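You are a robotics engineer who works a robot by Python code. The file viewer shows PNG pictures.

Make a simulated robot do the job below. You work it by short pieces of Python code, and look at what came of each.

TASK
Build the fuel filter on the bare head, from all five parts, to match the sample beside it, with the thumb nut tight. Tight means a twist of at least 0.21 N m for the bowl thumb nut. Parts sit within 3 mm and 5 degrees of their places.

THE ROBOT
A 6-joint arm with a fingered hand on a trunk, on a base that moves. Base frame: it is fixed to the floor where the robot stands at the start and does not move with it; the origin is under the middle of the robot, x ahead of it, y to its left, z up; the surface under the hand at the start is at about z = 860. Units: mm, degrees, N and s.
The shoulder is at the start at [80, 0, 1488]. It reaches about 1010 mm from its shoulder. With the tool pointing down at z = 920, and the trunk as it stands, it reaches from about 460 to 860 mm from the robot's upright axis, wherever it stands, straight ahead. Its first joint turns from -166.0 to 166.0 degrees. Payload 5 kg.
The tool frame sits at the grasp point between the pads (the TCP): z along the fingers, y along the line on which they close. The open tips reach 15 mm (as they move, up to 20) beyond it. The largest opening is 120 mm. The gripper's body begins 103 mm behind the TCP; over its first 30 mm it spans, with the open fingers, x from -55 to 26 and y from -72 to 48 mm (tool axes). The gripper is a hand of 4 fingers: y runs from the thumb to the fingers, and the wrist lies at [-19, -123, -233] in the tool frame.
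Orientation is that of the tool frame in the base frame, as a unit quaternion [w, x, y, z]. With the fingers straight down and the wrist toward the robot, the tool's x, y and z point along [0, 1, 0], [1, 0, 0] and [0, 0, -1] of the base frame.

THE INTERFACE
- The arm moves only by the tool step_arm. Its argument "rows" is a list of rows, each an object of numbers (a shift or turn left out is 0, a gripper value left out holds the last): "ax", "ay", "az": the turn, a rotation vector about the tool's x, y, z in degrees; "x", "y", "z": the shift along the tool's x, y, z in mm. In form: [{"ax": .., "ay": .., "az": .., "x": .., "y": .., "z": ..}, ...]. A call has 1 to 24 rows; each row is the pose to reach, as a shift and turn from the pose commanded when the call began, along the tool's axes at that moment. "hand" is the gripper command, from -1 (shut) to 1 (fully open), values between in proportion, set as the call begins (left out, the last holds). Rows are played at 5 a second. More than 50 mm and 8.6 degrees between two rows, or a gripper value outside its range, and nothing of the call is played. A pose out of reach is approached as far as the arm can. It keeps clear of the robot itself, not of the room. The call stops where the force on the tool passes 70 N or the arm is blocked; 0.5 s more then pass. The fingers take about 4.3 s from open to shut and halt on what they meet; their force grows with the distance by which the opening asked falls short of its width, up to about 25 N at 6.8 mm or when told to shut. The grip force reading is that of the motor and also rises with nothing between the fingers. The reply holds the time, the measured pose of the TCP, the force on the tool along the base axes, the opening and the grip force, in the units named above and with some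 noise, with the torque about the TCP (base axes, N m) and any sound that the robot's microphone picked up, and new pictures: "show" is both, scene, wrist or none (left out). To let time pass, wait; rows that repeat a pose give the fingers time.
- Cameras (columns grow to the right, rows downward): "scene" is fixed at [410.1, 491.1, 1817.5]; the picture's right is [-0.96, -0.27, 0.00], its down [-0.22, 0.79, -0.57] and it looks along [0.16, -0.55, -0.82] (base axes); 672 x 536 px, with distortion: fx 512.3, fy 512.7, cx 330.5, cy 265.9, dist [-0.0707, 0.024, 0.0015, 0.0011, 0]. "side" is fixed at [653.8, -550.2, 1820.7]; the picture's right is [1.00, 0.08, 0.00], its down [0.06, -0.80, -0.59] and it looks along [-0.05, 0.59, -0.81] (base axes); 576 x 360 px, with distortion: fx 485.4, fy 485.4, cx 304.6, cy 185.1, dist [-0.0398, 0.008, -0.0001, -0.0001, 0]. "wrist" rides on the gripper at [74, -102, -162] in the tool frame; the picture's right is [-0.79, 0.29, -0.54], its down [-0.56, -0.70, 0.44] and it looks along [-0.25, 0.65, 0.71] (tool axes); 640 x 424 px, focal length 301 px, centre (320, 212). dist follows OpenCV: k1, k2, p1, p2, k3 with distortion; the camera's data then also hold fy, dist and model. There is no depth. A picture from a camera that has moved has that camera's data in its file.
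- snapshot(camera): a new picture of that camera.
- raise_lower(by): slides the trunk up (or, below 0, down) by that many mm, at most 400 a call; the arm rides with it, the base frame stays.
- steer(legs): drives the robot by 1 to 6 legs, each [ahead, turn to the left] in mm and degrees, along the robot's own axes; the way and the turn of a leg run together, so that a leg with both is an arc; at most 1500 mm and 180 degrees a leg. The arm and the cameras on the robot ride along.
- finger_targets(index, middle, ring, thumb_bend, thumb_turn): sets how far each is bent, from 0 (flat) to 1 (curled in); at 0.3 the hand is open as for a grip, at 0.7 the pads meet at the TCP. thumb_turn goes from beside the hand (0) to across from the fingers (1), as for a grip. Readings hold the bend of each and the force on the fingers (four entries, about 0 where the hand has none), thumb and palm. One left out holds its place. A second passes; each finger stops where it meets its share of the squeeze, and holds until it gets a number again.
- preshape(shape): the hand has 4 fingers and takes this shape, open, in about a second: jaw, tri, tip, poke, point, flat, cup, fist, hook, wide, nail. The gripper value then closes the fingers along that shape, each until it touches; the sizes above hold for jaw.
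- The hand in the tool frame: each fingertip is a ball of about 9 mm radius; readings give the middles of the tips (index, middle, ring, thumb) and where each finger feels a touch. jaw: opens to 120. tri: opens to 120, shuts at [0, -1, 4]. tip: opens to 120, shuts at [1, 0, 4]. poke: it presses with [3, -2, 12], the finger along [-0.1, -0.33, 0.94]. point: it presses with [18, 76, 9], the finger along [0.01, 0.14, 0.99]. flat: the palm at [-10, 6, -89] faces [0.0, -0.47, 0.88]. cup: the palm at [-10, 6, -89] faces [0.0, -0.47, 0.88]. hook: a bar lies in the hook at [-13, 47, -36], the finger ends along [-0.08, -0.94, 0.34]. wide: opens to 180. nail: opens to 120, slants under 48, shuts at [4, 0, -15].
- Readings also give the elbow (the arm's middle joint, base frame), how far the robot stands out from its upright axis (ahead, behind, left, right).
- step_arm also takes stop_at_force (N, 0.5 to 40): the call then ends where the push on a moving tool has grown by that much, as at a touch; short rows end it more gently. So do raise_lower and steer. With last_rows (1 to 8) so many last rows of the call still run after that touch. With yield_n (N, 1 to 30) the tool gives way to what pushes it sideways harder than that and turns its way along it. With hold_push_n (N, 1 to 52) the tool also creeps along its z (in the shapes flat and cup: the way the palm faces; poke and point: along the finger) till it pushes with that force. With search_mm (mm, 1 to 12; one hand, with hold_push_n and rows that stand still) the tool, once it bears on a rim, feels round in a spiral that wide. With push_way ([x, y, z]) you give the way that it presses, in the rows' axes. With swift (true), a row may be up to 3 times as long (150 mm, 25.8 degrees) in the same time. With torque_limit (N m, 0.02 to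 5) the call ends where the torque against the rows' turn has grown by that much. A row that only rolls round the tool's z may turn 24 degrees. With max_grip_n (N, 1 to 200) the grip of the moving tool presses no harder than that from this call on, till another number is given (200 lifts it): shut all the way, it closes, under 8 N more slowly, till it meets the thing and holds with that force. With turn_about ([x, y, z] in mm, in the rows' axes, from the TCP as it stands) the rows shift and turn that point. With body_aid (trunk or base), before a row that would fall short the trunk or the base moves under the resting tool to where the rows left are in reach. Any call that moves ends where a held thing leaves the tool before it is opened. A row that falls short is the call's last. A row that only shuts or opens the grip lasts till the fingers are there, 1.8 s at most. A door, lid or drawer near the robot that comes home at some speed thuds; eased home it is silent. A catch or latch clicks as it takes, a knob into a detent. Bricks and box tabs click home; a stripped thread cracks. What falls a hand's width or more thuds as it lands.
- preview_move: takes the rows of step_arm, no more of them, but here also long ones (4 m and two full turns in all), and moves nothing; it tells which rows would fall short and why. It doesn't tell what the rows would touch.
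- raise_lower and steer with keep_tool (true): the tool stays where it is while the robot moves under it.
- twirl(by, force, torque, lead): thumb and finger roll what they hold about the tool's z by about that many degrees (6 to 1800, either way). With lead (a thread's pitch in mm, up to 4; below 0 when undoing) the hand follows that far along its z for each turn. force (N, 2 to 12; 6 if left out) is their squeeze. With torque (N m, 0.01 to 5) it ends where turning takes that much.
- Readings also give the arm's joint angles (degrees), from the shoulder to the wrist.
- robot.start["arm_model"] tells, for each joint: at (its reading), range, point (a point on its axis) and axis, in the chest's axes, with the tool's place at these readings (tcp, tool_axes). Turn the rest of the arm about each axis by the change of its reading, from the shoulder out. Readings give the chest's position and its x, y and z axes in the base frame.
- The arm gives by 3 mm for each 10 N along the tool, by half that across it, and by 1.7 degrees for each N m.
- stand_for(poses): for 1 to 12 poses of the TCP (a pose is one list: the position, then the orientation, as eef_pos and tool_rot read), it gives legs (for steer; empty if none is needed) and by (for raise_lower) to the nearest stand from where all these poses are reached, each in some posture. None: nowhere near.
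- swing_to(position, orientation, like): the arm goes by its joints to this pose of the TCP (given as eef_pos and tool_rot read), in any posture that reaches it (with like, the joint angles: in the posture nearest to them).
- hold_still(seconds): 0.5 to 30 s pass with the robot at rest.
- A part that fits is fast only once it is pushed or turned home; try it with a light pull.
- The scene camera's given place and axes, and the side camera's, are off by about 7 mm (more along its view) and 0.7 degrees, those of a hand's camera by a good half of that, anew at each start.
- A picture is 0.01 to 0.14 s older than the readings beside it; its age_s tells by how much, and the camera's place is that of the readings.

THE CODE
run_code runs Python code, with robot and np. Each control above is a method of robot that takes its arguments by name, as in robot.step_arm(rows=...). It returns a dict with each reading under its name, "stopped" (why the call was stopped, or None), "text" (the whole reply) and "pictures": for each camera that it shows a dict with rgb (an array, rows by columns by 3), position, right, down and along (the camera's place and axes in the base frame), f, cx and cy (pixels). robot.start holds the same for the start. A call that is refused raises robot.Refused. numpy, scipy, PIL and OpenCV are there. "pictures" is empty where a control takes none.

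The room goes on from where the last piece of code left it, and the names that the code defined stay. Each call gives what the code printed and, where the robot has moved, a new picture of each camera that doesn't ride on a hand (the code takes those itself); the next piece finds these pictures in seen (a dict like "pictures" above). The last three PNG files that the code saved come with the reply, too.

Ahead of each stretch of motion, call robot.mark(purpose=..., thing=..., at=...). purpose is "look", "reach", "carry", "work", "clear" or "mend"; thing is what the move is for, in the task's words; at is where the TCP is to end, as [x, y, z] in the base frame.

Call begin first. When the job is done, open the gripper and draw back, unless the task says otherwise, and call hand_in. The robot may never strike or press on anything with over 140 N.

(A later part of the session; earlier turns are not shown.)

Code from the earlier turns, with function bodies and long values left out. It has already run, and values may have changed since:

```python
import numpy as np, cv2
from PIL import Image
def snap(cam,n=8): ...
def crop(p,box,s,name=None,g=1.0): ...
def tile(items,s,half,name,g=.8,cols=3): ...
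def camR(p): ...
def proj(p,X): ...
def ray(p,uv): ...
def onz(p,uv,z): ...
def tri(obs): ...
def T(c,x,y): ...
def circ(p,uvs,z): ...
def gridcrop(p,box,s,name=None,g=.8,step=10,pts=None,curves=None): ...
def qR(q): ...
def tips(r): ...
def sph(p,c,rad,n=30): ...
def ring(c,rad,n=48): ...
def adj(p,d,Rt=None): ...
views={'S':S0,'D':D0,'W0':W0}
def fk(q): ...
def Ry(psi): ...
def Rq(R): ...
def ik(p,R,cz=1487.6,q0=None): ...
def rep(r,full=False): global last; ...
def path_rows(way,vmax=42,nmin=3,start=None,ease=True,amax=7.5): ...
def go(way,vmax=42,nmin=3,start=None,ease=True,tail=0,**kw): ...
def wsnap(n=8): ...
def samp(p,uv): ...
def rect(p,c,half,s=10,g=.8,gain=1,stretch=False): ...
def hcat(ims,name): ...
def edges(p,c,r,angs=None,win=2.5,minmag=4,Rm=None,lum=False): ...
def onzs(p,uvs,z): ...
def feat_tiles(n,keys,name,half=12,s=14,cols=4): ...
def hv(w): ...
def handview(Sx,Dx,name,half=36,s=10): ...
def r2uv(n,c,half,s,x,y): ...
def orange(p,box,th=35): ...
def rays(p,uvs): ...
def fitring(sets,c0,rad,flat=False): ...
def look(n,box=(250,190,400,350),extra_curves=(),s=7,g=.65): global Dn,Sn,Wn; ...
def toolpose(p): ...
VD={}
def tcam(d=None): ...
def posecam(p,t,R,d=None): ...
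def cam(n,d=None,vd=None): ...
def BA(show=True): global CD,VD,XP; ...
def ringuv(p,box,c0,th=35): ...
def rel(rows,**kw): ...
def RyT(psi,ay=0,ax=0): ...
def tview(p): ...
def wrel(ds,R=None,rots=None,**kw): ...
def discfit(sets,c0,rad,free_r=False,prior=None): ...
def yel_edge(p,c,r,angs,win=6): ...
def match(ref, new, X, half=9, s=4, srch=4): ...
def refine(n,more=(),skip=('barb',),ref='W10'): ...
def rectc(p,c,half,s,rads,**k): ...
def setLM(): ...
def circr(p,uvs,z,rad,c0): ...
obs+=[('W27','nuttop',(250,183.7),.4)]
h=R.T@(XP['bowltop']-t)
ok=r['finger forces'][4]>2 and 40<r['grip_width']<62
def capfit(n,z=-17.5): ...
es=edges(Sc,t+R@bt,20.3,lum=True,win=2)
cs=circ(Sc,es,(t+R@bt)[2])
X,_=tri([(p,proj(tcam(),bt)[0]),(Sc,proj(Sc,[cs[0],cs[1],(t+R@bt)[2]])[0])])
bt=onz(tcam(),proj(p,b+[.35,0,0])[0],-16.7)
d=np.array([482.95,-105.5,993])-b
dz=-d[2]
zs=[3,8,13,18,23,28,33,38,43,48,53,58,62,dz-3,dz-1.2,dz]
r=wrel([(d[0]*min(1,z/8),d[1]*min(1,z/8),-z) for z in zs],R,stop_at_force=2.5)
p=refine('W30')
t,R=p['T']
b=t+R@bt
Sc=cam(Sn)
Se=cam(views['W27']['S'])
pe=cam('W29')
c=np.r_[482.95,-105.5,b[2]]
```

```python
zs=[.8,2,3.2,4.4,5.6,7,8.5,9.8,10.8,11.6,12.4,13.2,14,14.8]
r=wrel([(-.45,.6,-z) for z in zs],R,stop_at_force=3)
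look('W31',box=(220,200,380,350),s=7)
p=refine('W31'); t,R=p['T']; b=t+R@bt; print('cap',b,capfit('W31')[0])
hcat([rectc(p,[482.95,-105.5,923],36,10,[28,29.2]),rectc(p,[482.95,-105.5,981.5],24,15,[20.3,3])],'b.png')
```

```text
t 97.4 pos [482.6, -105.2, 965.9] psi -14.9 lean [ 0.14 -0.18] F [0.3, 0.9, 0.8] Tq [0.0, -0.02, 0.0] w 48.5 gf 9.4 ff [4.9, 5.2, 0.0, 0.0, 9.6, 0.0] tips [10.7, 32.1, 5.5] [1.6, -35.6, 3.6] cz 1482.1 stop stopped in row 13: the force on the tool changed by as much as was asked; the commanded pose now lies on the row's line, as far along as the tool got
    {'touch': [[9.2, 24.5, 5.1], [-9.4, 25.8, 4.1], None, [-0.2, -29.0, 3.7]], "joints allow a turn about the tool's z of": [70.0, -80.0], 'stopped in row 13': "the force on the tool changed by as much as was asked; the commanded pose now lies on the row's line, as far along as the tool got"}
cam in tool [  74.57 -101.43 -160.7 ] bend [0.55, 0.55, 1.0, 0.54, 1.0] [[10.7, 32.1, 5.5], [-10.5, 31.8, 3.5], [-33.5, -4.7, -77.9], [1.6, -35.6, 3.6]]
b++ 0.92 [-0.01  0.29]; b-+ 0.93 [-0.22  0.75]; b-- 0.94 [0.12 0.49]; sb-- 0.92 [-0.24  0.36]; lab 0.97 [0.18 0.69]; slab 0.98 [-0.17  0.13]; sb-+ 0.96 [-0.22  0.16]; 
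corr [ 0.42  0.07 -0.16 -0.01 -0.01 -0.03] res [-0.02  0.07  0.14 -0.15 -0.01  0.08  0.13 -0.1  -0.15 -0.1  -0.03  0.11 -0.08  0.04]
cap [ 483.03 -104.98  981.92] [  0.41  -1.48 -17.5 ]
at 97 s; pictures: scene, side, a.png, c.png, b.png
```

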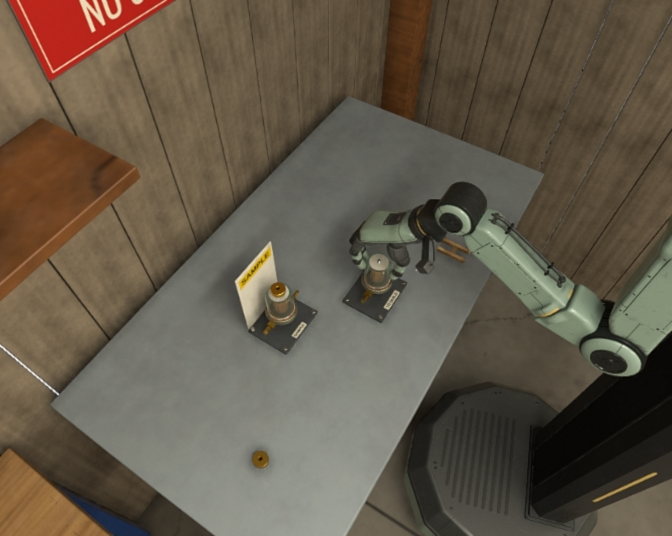

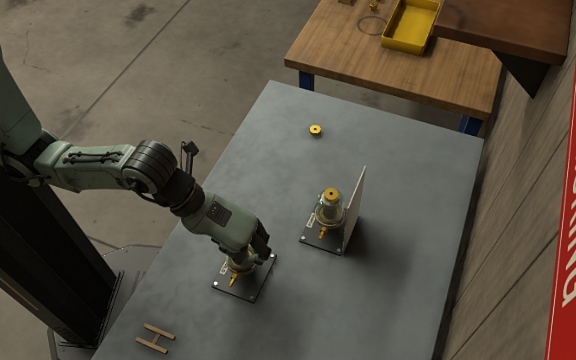

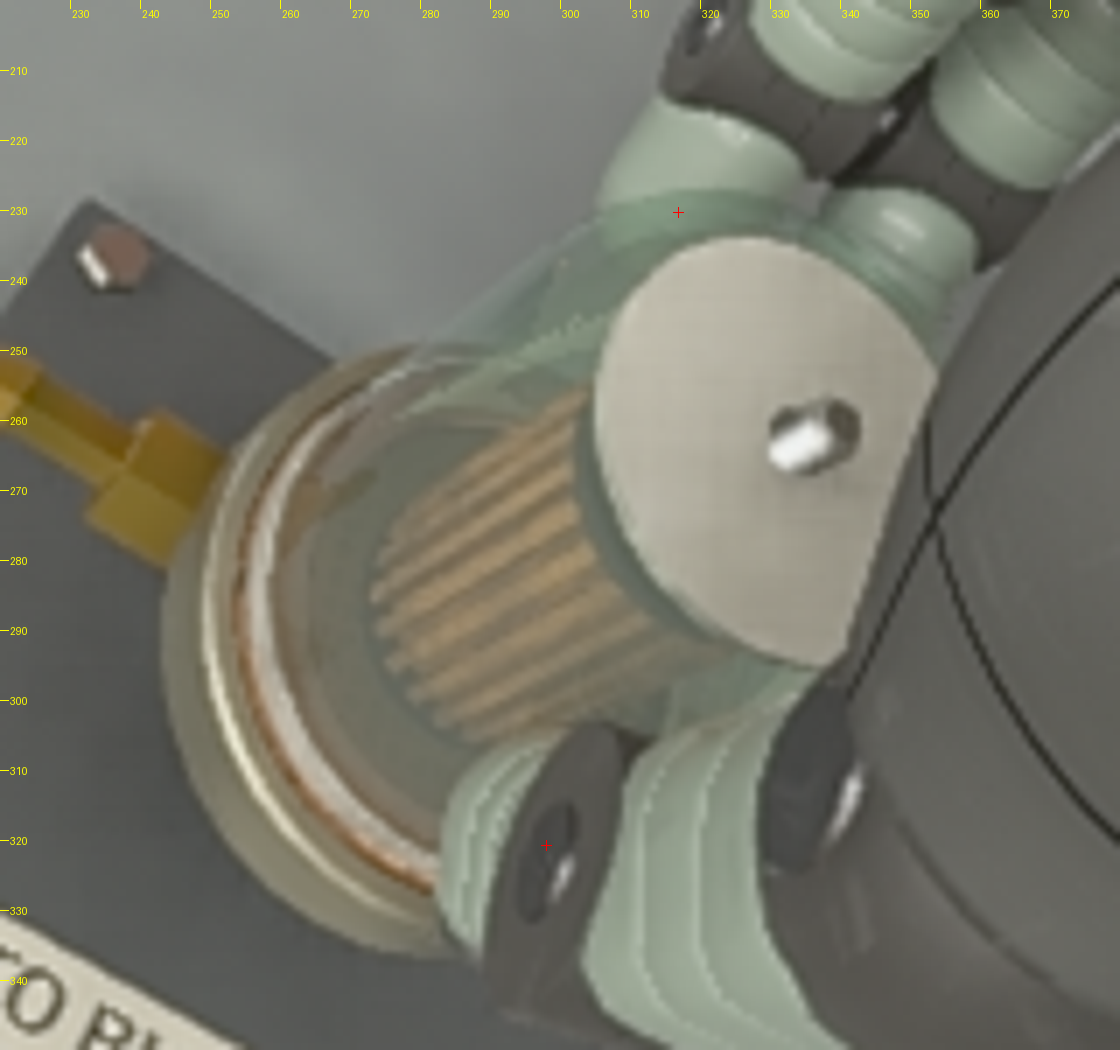

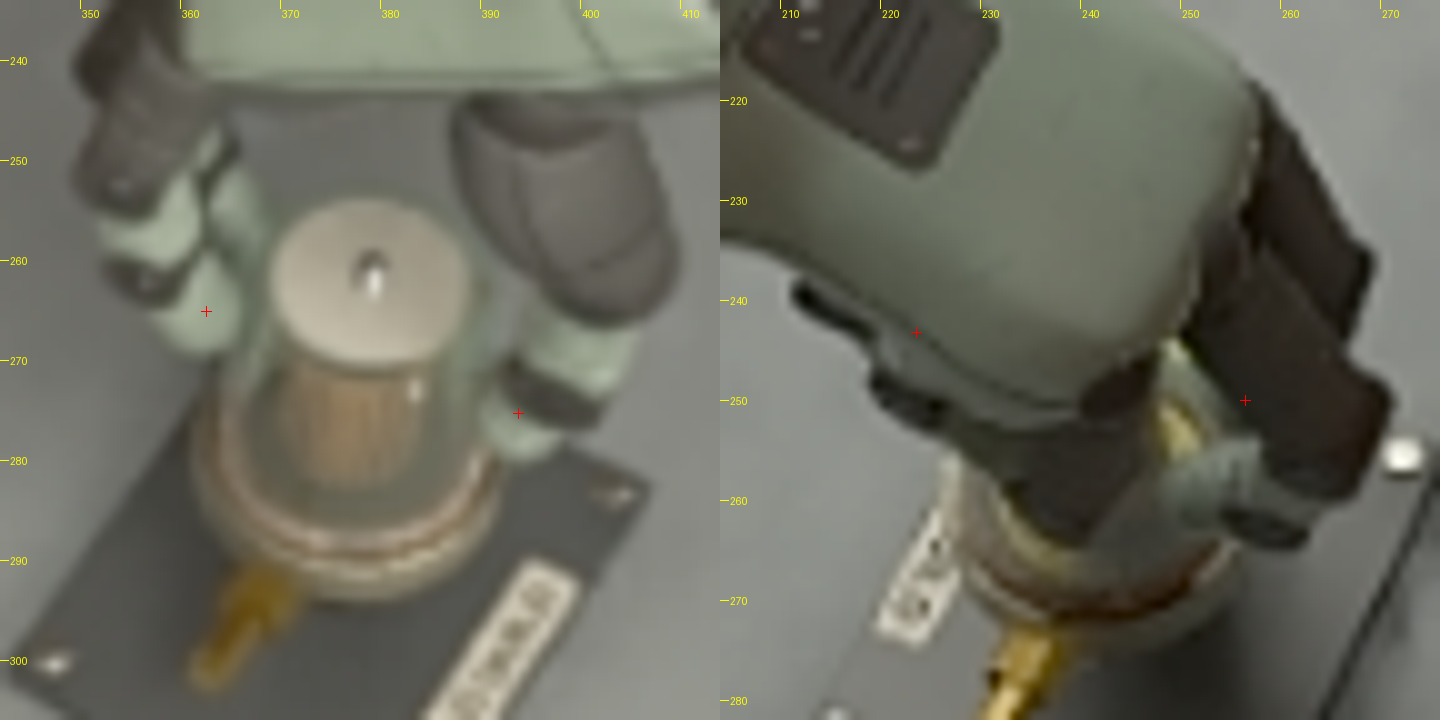

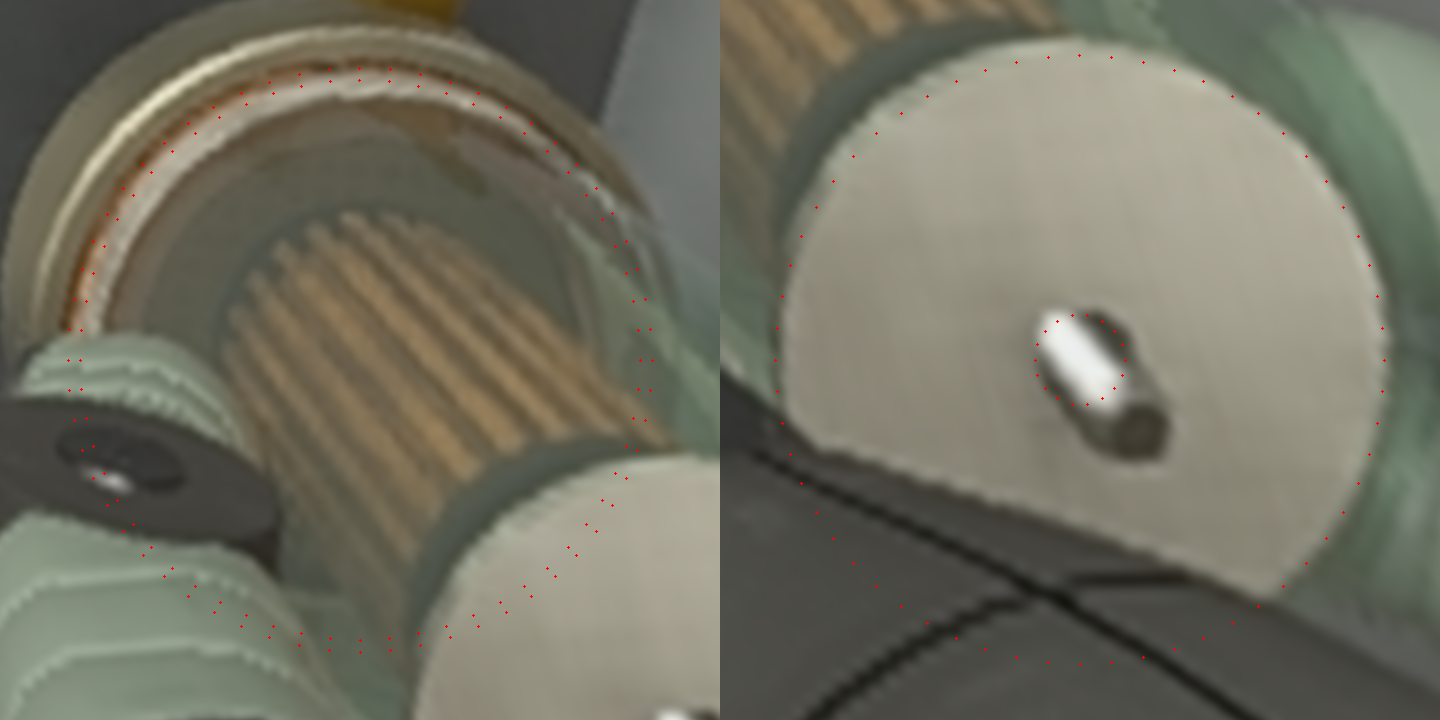

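```python
robot.mark(purpose='clear',thing='glass bowl',at=[483,-105,1022])
r=rel([(0,0,0)],hand=hv(66))
if max(r['finger forces'])<1:
    r=wrel([(0,0,9),(0,0,27),(0,0,46),(0,0,57)],R)
    look('W32',box=(200,220,360,370),s=7); Image.open('a.png').save('b.png')
    BA(['nuttop','studtop']); setLM(); p=refine('W32')
    robot.mark(purpose='reach',thing='thumb nut',at=[604,306,876])
    r=rep(robot.preshape(shape='tip'))
    N=XP['nuttop']
    way=[((500,90,1022),-2),((575,270,975),20),((N[0],N[1],918),25)]
    pv=robot.preview_move(rows=path_rows(way,36)[0])['text']; print(pv)
    if pv.startswith('every row'):
        r=go(way,36,hand=hv(42))
        look('W33',box=(240,210,380,350),s=7,extra_curves=[ring(N,15)])
```

```text
t 99.0 pos [482.7, -105.2, 965.5] psi -14.9 lean [ 0.07 -0.09] F [0.0, -0.4, 0.1] Tq [0.0, 0.01, 0.0] w 65.2 gf 0.1 ff [0.0, 0.0, 0.0, 0.0, 0.0, 0.0] tips [11.1, 41.4, 5.8] [-0.7, -43.1, 3.3] cz 1482.1 stop None
    {'mean force': [0.1, -0.08, 0.6], "joints allow a turn about the tool's z of": [70.0, -80.0]}
t 100.2 pos [482.5, -105.2, 1022.6] psi -14.9 lean [ 0.14 -0.18] F [0.8, 0.1, 0.5] Tq [-0.02, -0.05, 0.0] w 65.2 gf 0.1 ff [0.1, 0.1, 0.0, 0.0, 0.0, 0.0] tips [10.8, 42.4, 4.6] [-0.7, -43.1, 3.3] cz 1482.1 stop None
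    {"joints allow a turn about the tool's z of": [60.0, -60.0]}
cam in tool [  74.57 -101.43 -160.9 ] bend [0.48, 0.48, 0.95, 0.48, 1.0] [[10.8, 42.4, 4.6], [-11.0, 41.4, 6.0], [-33.0, -8.2, -65.7], [-0.7, -43.1, 3.3]]
[[ 0.56 11.64 14.26 -0.1  -0.29 -0.05]
 [ 2.41  0.33 -0.36 -0.57  0.25  0.43]
 [-0.84 -2.66 -0.22 -0.15  0.15  0.3 ]] sd [0.65 0.71 0.87 0.13 0.1  0.09]
nuttop [603.7  305.92 876.38] [0.97 0.79 1.37]
studtop [ 483.01 -105.42  986.83] [0.7  0.74 1.15]
rms 0.5090366989355137 [('D', 'studtop', array([ 0.3, -1.5])), ('S', 'b++', array([-0.2, -0.8]))]
b++ 0.96 [-0.12  0.05]; b-+ 0.96 [-0.02  0.25]; b-- 0.96 [0.13 0.27]; sb-- 0.95 [-0.05  0.12]; lab 0.95 [0.07 0.31]; slab 0.98 [0.01 0.06]; sb-+ 0.97 [-0.02  0.01]; snut 0.98 [ 0.05 -0.08]; 
corr [ 0.17  0.04 -0.2  -0.01 -0.02  0.  ] res [ 0.14  0.08  0.01 -0.03 -0.06 -0.02  0.05 -0.04 -0.05 -0.08 -0.04  0.   -0.05  0.02 -0.02  0.05]
t 101.1 pos [482.5, -105.2, 1022.4] psi -14.9 lean [ 0.07 -0.09] F [0.1, -0.3, -0.1] Tq [0.02, 0.03, -0.02] w 112.6 gf 0.2 ff [0.0, 0.0, 0.0, 0.0, 0.0, 0.0] tips [1.0, 66.9, 4.4] [-0.5, -68.9, 2.6] cz 1482.1 stop None
every row is in reach
fingertips at the last pose, as now bent (base frame): [[666.0, 335.0, 915.0], [607.0, 294.0, 971.0], [612.0, 273.0, 984.0], [543.0, 277.0, 916.0]]
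t 104.7 pos [604.1, 305.9, 919.3] psi 24.9 lean [-0.47 -0.1 ] F [0.1, -0.6, 0.4] Tq [0.02, 0.02, -0.01] w 42.7 gf 0.0 ff [0.0, 0.0, 0.0, 0.1, 0.0, 0.1] tips [0.3, 29.2, 4.6] [0.3, -30.7, 2.9] cz 1482.1 stop None
    {"joints allow a turn about the tool's z of": [120.0, -110.0]}
cam in tool [  74.11 -100.69 -160.94] bend [0.55, 0.93, 0.95, 0.55, 1.0] [[0.3, 29.2, 4.6], [-11.9, -3.8, -55.1], [-32.4, -9.1, -67.1], [0.3, -30.7, 2.9]]
at 105 s; pictures: scene, side, b.png, a.png, c.png
```

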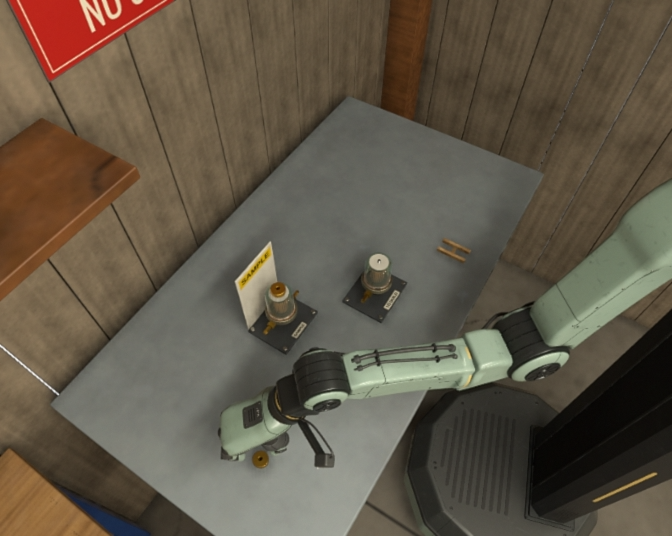

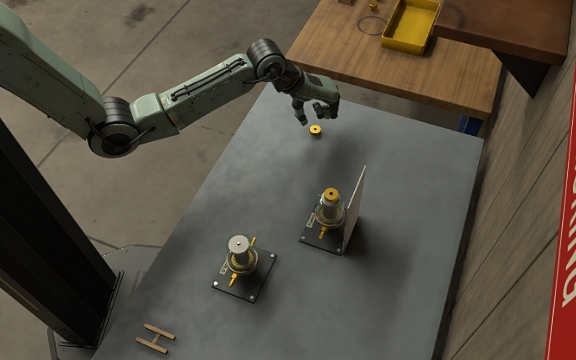

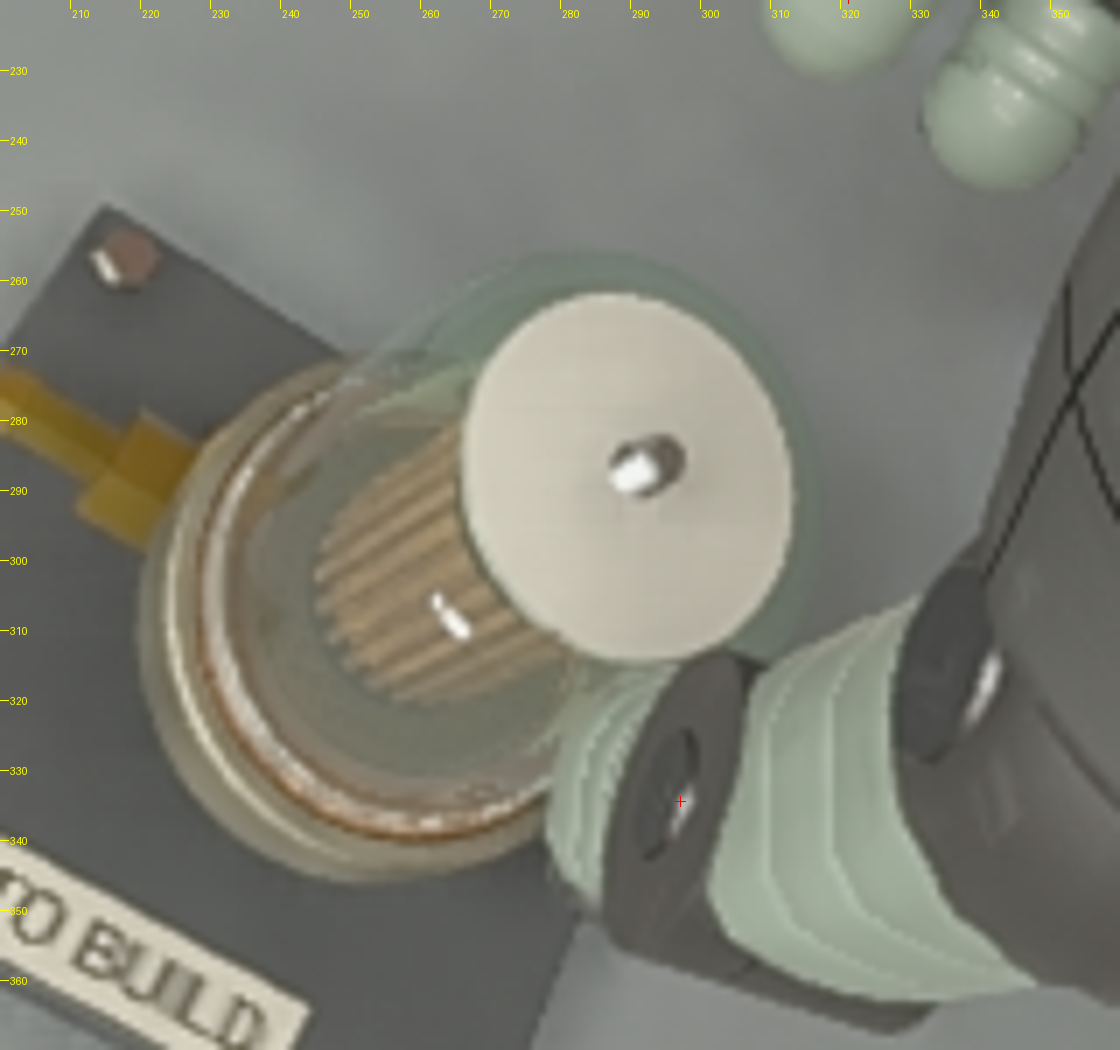

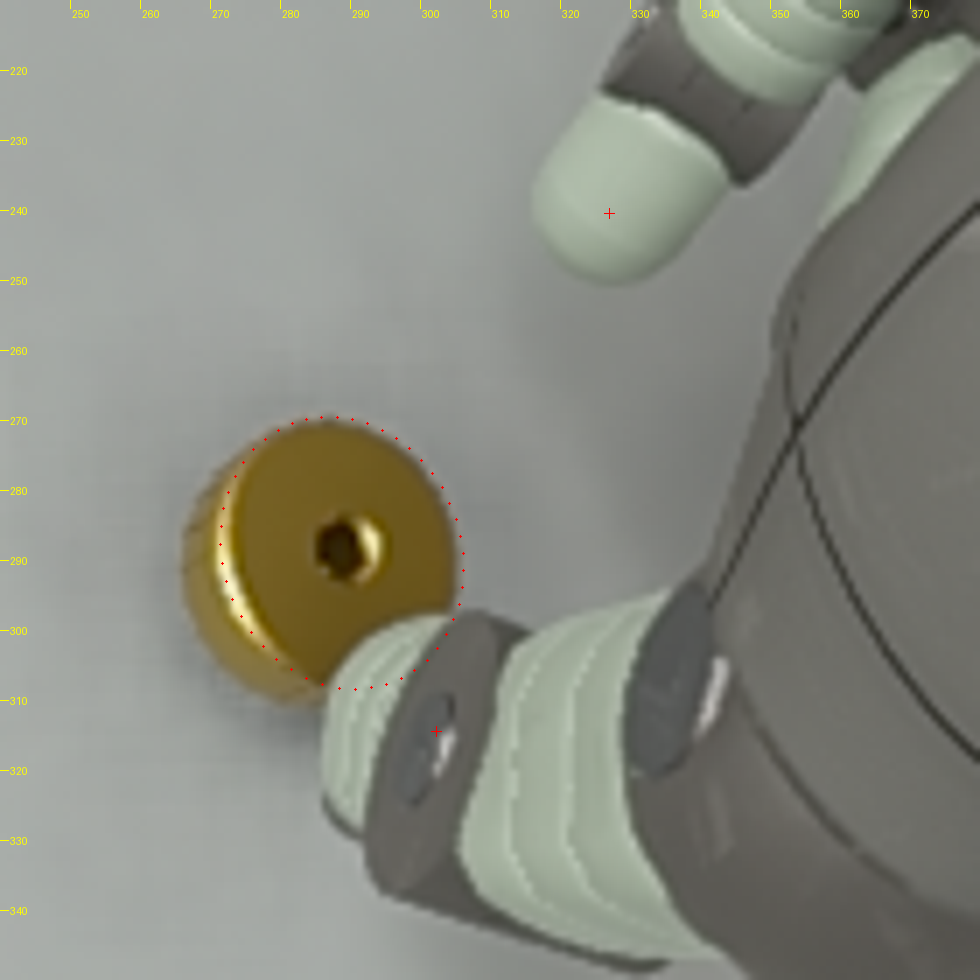

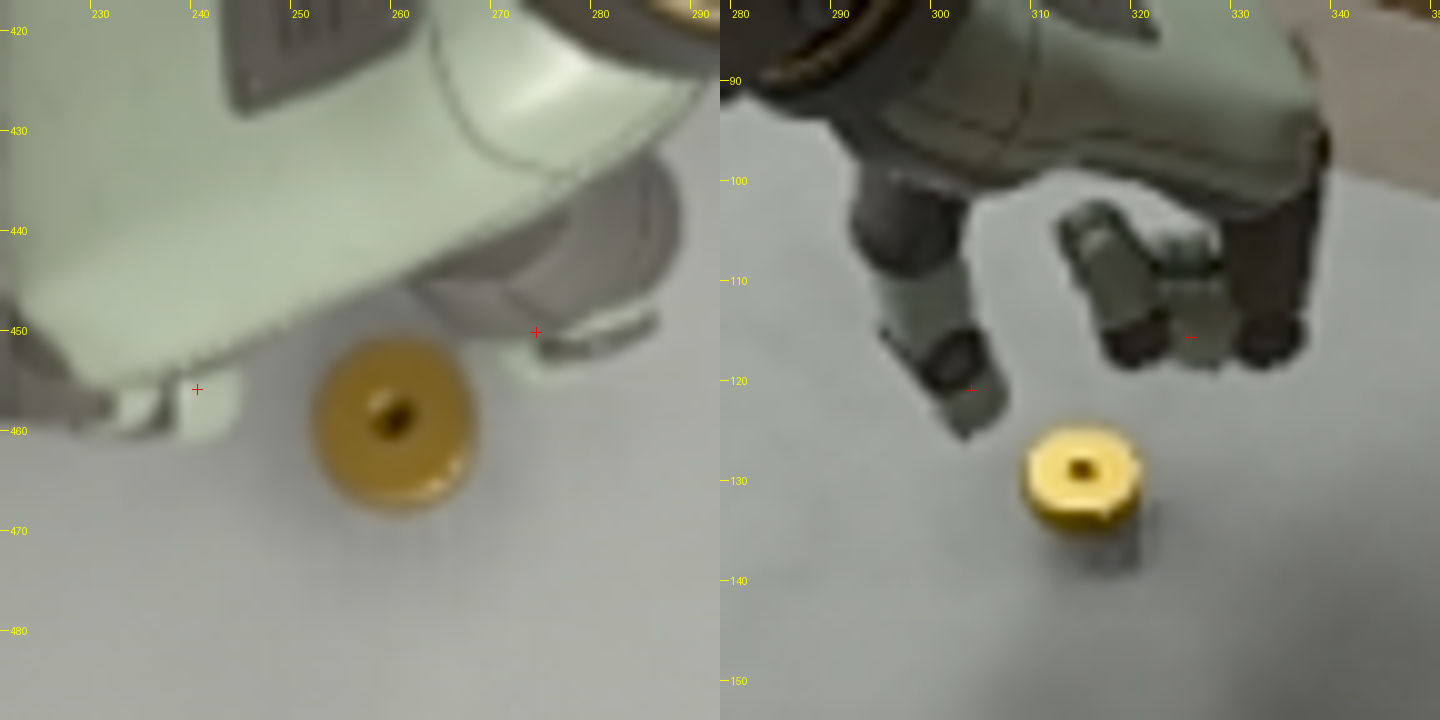

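```python
obs+=[('W33','nuttop',(289.5,288.3),.3)]
vd32=VD['W32']; BA(['nuttop','studtop']); VD['W32']=vd32
p=cam('W33'); t,R=p['T']; N=XP['nuttop']
print('r',circ(p,edges(p,N,14.6,angs=np.arange(-70,60,5),win=2),N[2]-.5))
w=np.cross(R[:,2],[0,0,-1.])*.7; wt=np.degrees(R.T@w)
d=np.r_[N[:2],877.]-(t+R@np.array([.4,-.5,0])); print(d,wt); dz=-d[2]
zs=[4,9,14,19,24,29,34,dz-4.5,dz-2.5,dz-1.2,dz-.3,dz+.5,dz+1.2,dz+1.9]
r=wrel([(d[0]*min(1,z/9),d[1]*min(1,z/9),-z) for z in zs],R,[wt]*len(zs),stop_at_force=2,hand=hv(38))
look('W34',box=(260,210,380,330),s=8,extra_curves=[ring(N,14.7)])
```

```text
[[ 0.62 11.69 14.31 -0.09 -0.29 -0.05]
 [ 2.39  0.31 -0.34 -0.57  0.25  0.43]
 [-0.82 -2.68 -0.25 -0.15  0.15  0.3 ]] sd [0.63 0.67 0.83 0.12 0.1  0.09]
nuttop [603.73 305.97 876.42] [0.92 0.58 1.32]
studtop [ 482.99 -105.39  986.86] [0.66 0.7  1.12]
rms 0.5062270103631634 [('D', 'studtop', array([ 0.3, -1.5])), ('S', 'b++', array([-0.2, -0.8]))]
r [603.59 306.1   14.73]
[ -0.21  -0.43 -41.9 ] [-0.33 -0.04  0.  ]
t 108.2 pos [605.3, 306.1, 876.0] psi 24.9 lean [0.22 0.13] F [0.3, 0.3, 1.3] Tq [-0.01, -0.06, 0.03] w 38.5 gf 0.0 ff [0.7, 0.1, 0.0, 0.0, 0.1, 0.0] tips [-0.8, 28.1, 4.8] [-0.8, -29.2, 2.8] cz 1482.1 stop stopped in row 14: the force on the tool changed by as much as was asked; the commanded pose now lies on the row's line, as far along as the tool got
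    {'touch': [[4.5, 31.8, 15.5], None, None, None], "joints allow a turn about the tool's z of": [110.0, -100.0], 'stopped in row 14': "the force on the tool changed by as much as was asked; the commanded pose now lies on the row's line, as far along as the tool got"}
cam in tool [  73.12 -100.31 -162.51] bend [0.56, 0.93, 0.95, 0.57, 1.0] [[-0.8, 28.1, 4.8], [-11.9, -3.8, -55.1], [-32.4, -9.1, -67.1], [-0.8, -29.2, 2.8]]
at 108 s; pictures: scene, side, a.png, c.png
```

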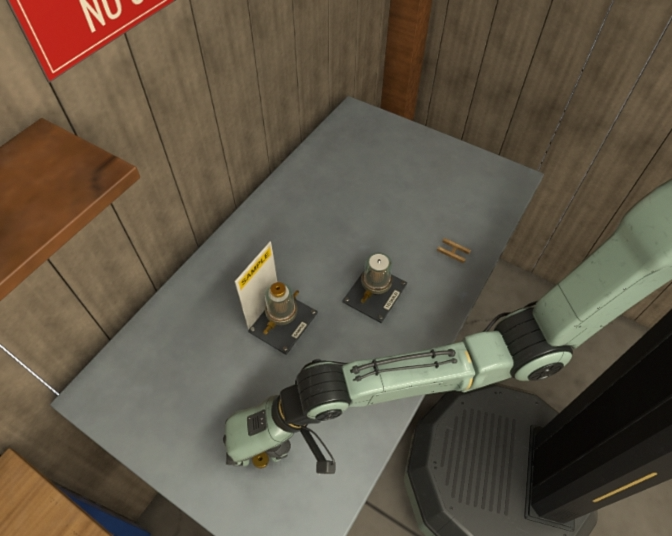

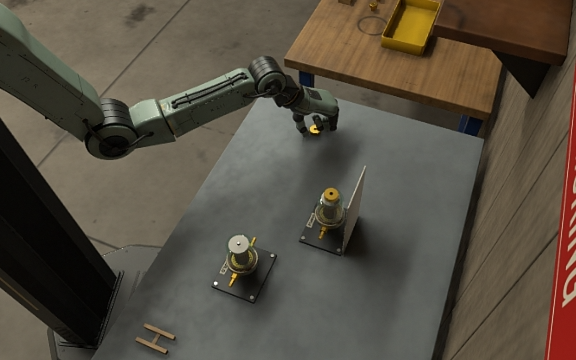

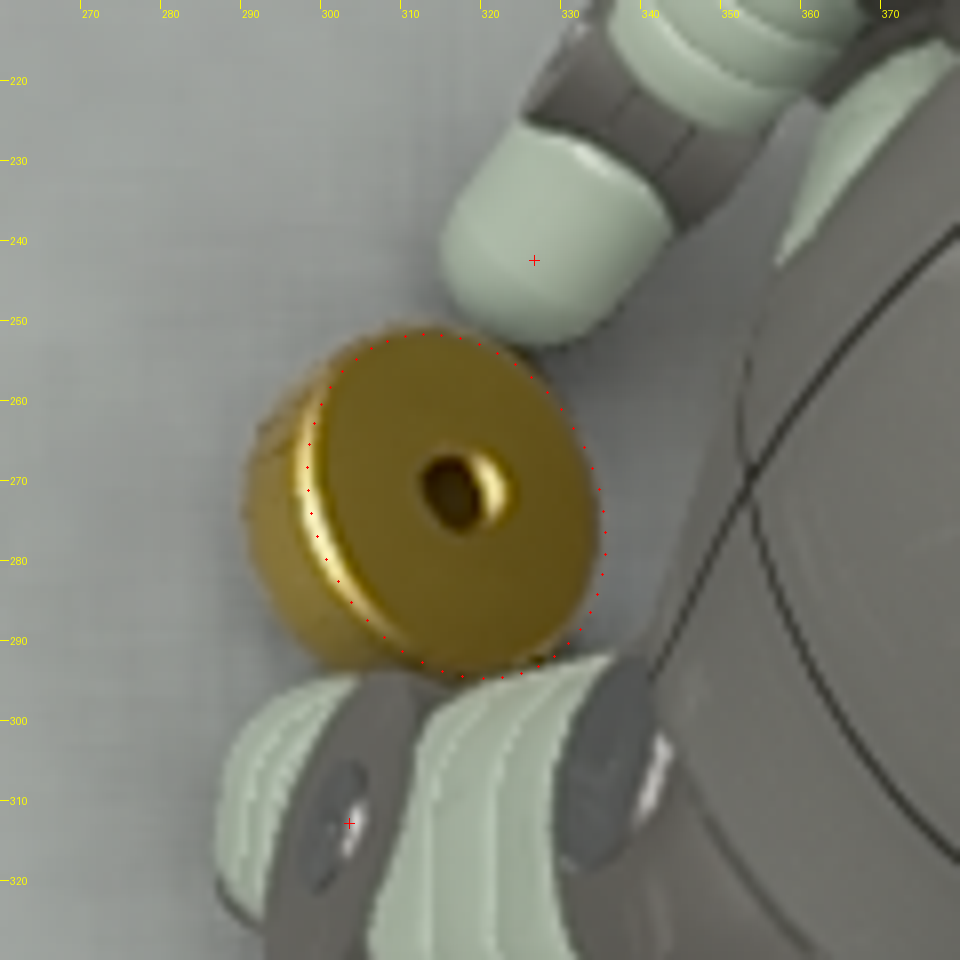

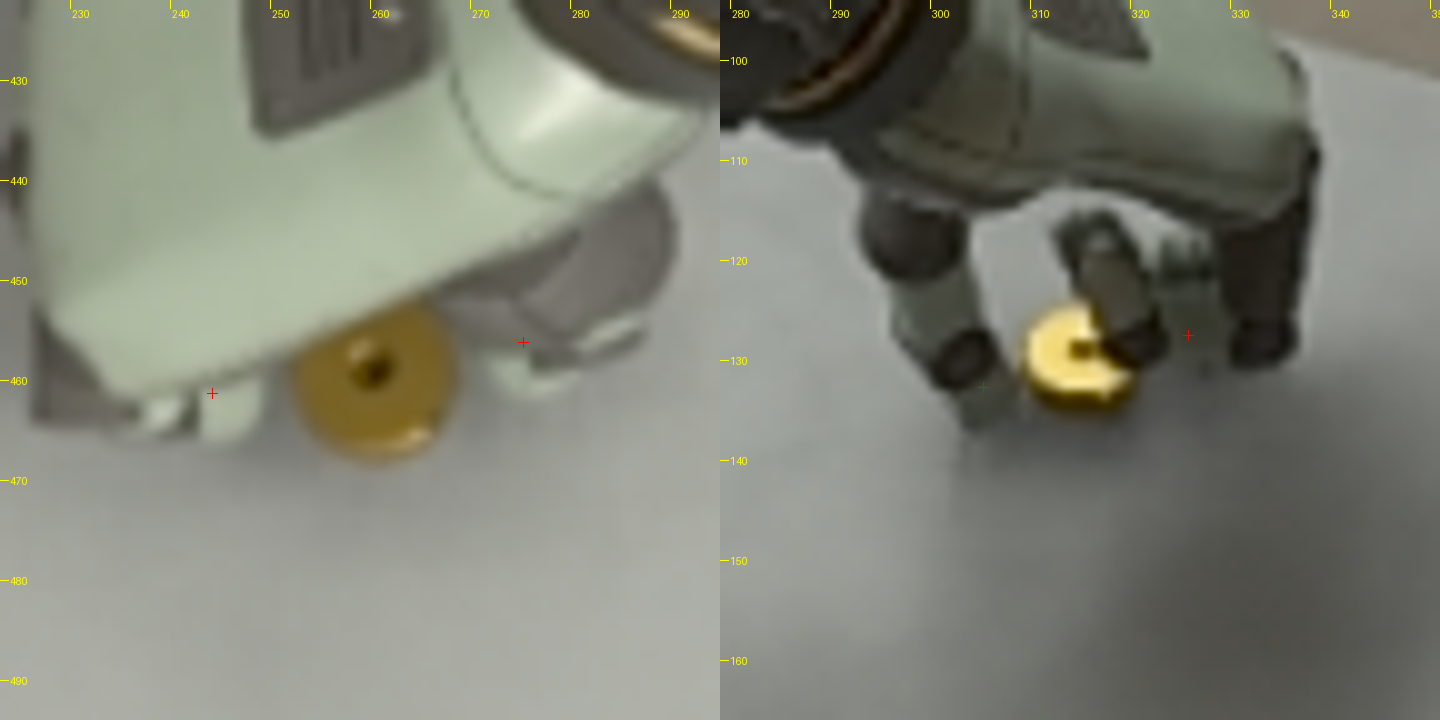

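```python
nt=onz(tcam(),(318.1,271.4),-.8); print('nut in tool',nt)
r=rel([(float(np.clip(nt[0]-.1,-1.5,1.5)),0,-.4)],hand=-1,max_grip_n=9)
look('W35',box=(260,210,380,330),s=8); Image.open('a.png').save('b.png')
if min(r['finger forces'][0],r['finger forces'][4])>3 and 22<r['grip_width']<33:
    robot.mark(purpose='carry',thing='thumb nut',at=[483,-105,1002])
    c=np.array(r['eef_pos'])
    way=[((c[0]-1,c[1]-3,910),25),((545,190,1005),25),((495,-10,1035),25),((483,-105.4,1022),25)]
    pv=robot.preview_move(rows=path_rows(way,36)[0])['text']; print(pv)
    if pv.startswith('every row'):
        r=go(way,36)
        look('W36',box=(240,220,360,340),s=9)
```

```text
nut in tool [ 1.14 -1.49 -0.8 ]
t 108.8 pos [604.5, 307.0, 875.5] psi 24.9 lean [0.22 0.13] F [0.5, 0.1, 0.6] Tq [0.03, 0.0, -0.01] w 30.1 gf 0.2 ff [0.9, 0.0, 0.0, 0.0, 0.3, 0.0] tips [1.5, 22.4, 4.8] [0.2, -24.8, 3.6] cz 1482.1 stop None
    {'touch': [[5.5, 25.5, 16.1], None, None, None], "joints allow a turn about the tool's z of": [100.0, -100.0]}
cam in tool [  72.91  -99.56 -162.17] bend [0.6, 0.93, 0.95, 0.59, 1.0] [[1.5, 22.4, 4.8], [-11.9, -3.8, -55.1], [-32.4, -9.1, -67.1], [0.2, -24.8, 3.6]]
at 109 s; pictures: scene, side, a.png, c.png, b.png
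```

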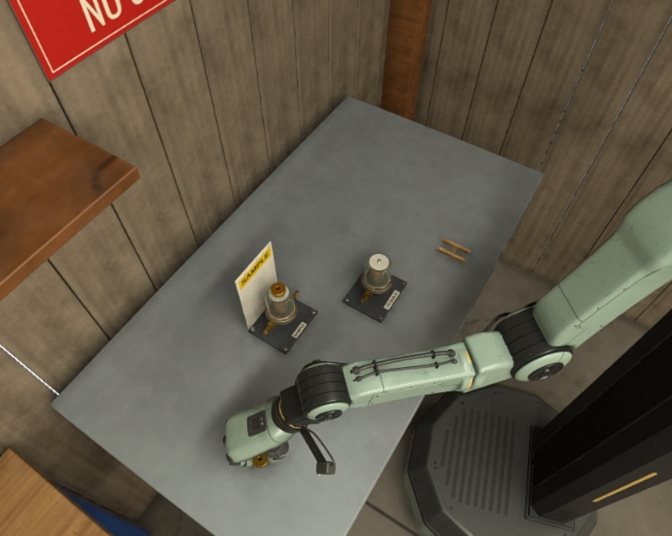

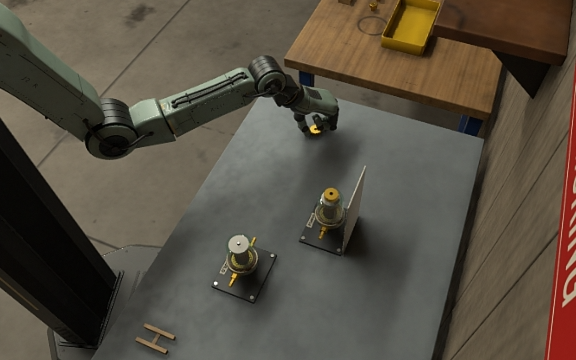

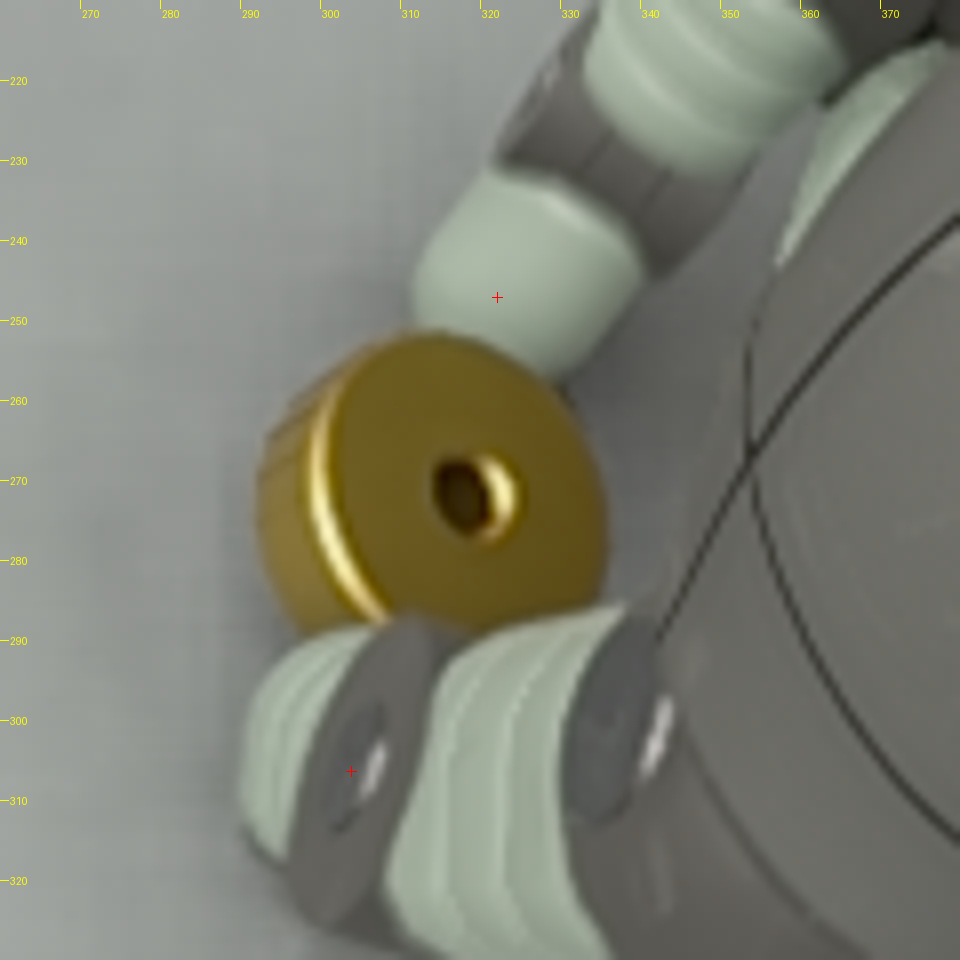

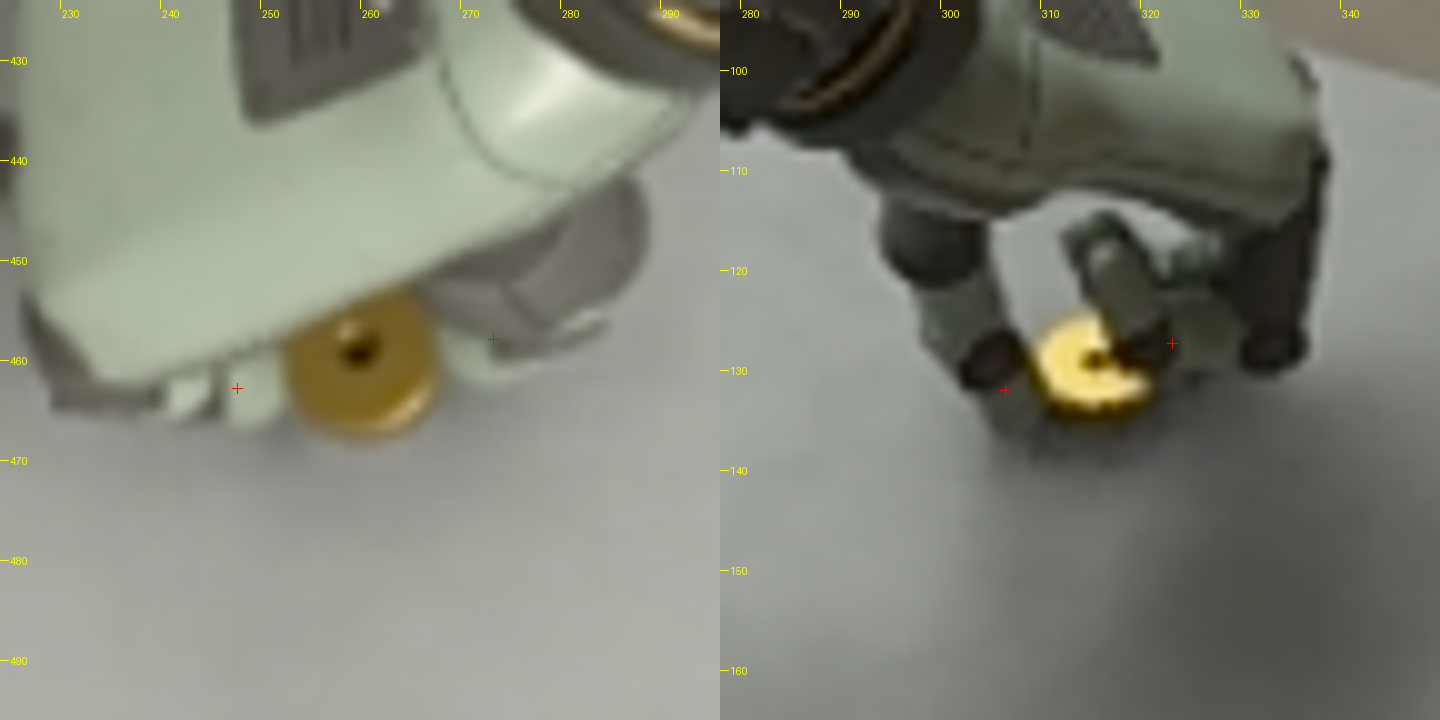

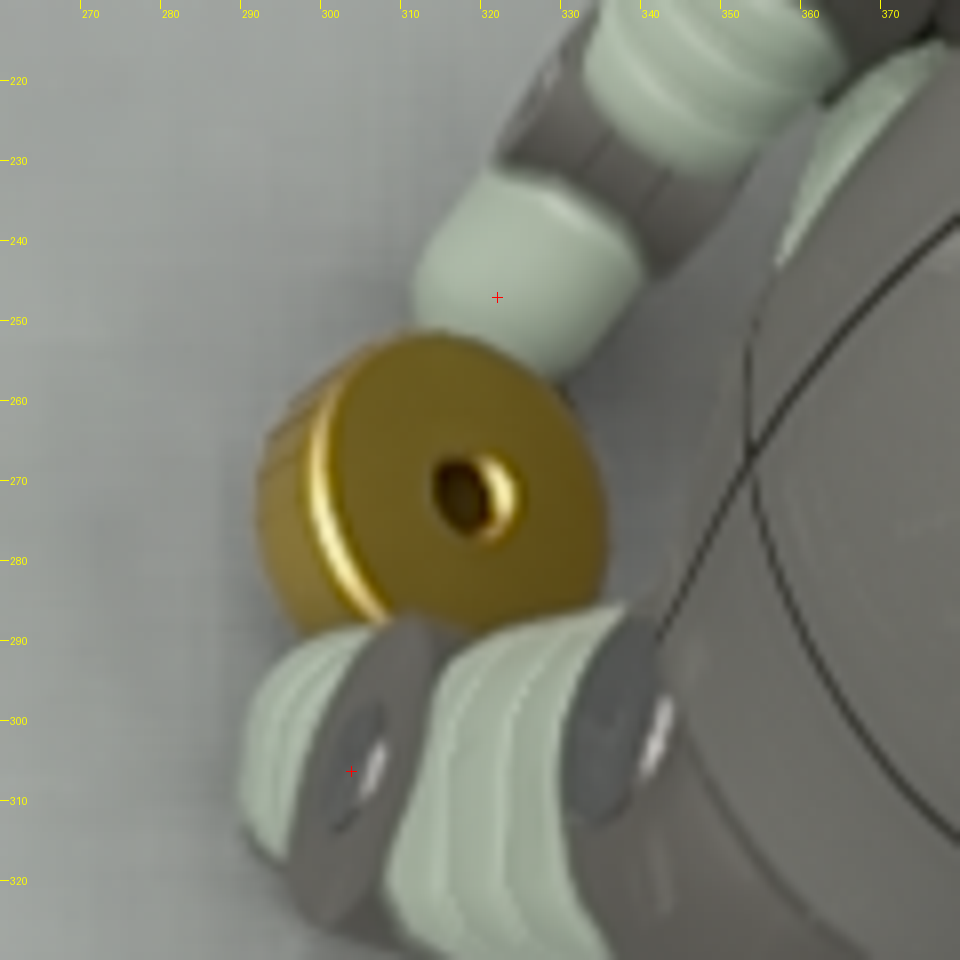

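```python
robot.mark(purpose='carry',thing='thumb nut',at=[483,-105,1002])
r=rel([(0,0,-2),(0,0,-9),(0,0,-19),(0,0,-30)])
look('W35b',box=(260,210,380,330),s=8); Image.open('a.png').save('b.png')
if min(r['finger forces'][0],r['finger forces'][4])>3 and 22<r['grip_width']<33:
    way=[((560,215,995),25),((495,-10,1035),25),((483,-105.4,1022),25)]
    pv=robot.preview_move(rows=path_rows(way,36)[0])['text']; print(pv)
    if pv.startswith('every row'):
        r=go(way,36)
        look('W36',box=(240,220,360,340),s=9)
```

```text
t 110.4 pos [603.6, 307.1, 905.5] psi 24.9 lean [0.22 0.13] F [-0.2, 0.4, -0.6] Tq [0.02, 0.01, 0.02] w 21.8 gf 8.8 ff [8.9, 0.0, 0.0, 0.0, 8.8, 0.1] tips [0.9, 19.7, 5.2] [-0.3, -23.7, 2.9] cz 1482.1 stop None
    {'touch': [[1.0, 13.9, 4.8], None, None, [-0.5, -15.1, 4.1]], "joints allow a turn about the tool's z of": [110.0, -110.0]}
cam in tool [  74.17 -101.14 -163.62] bend [0.61, 1.0, 1.0, 0.62, 1.0] [[0.9, 19.7, 5.2], [-10.5, -3.2, -68.9], [-33.1, -6.4, -77.7], [-0.3, -23.7, 2.9]]
at 110 s; pictures: scene, side, a.png, c.png, b.png
```

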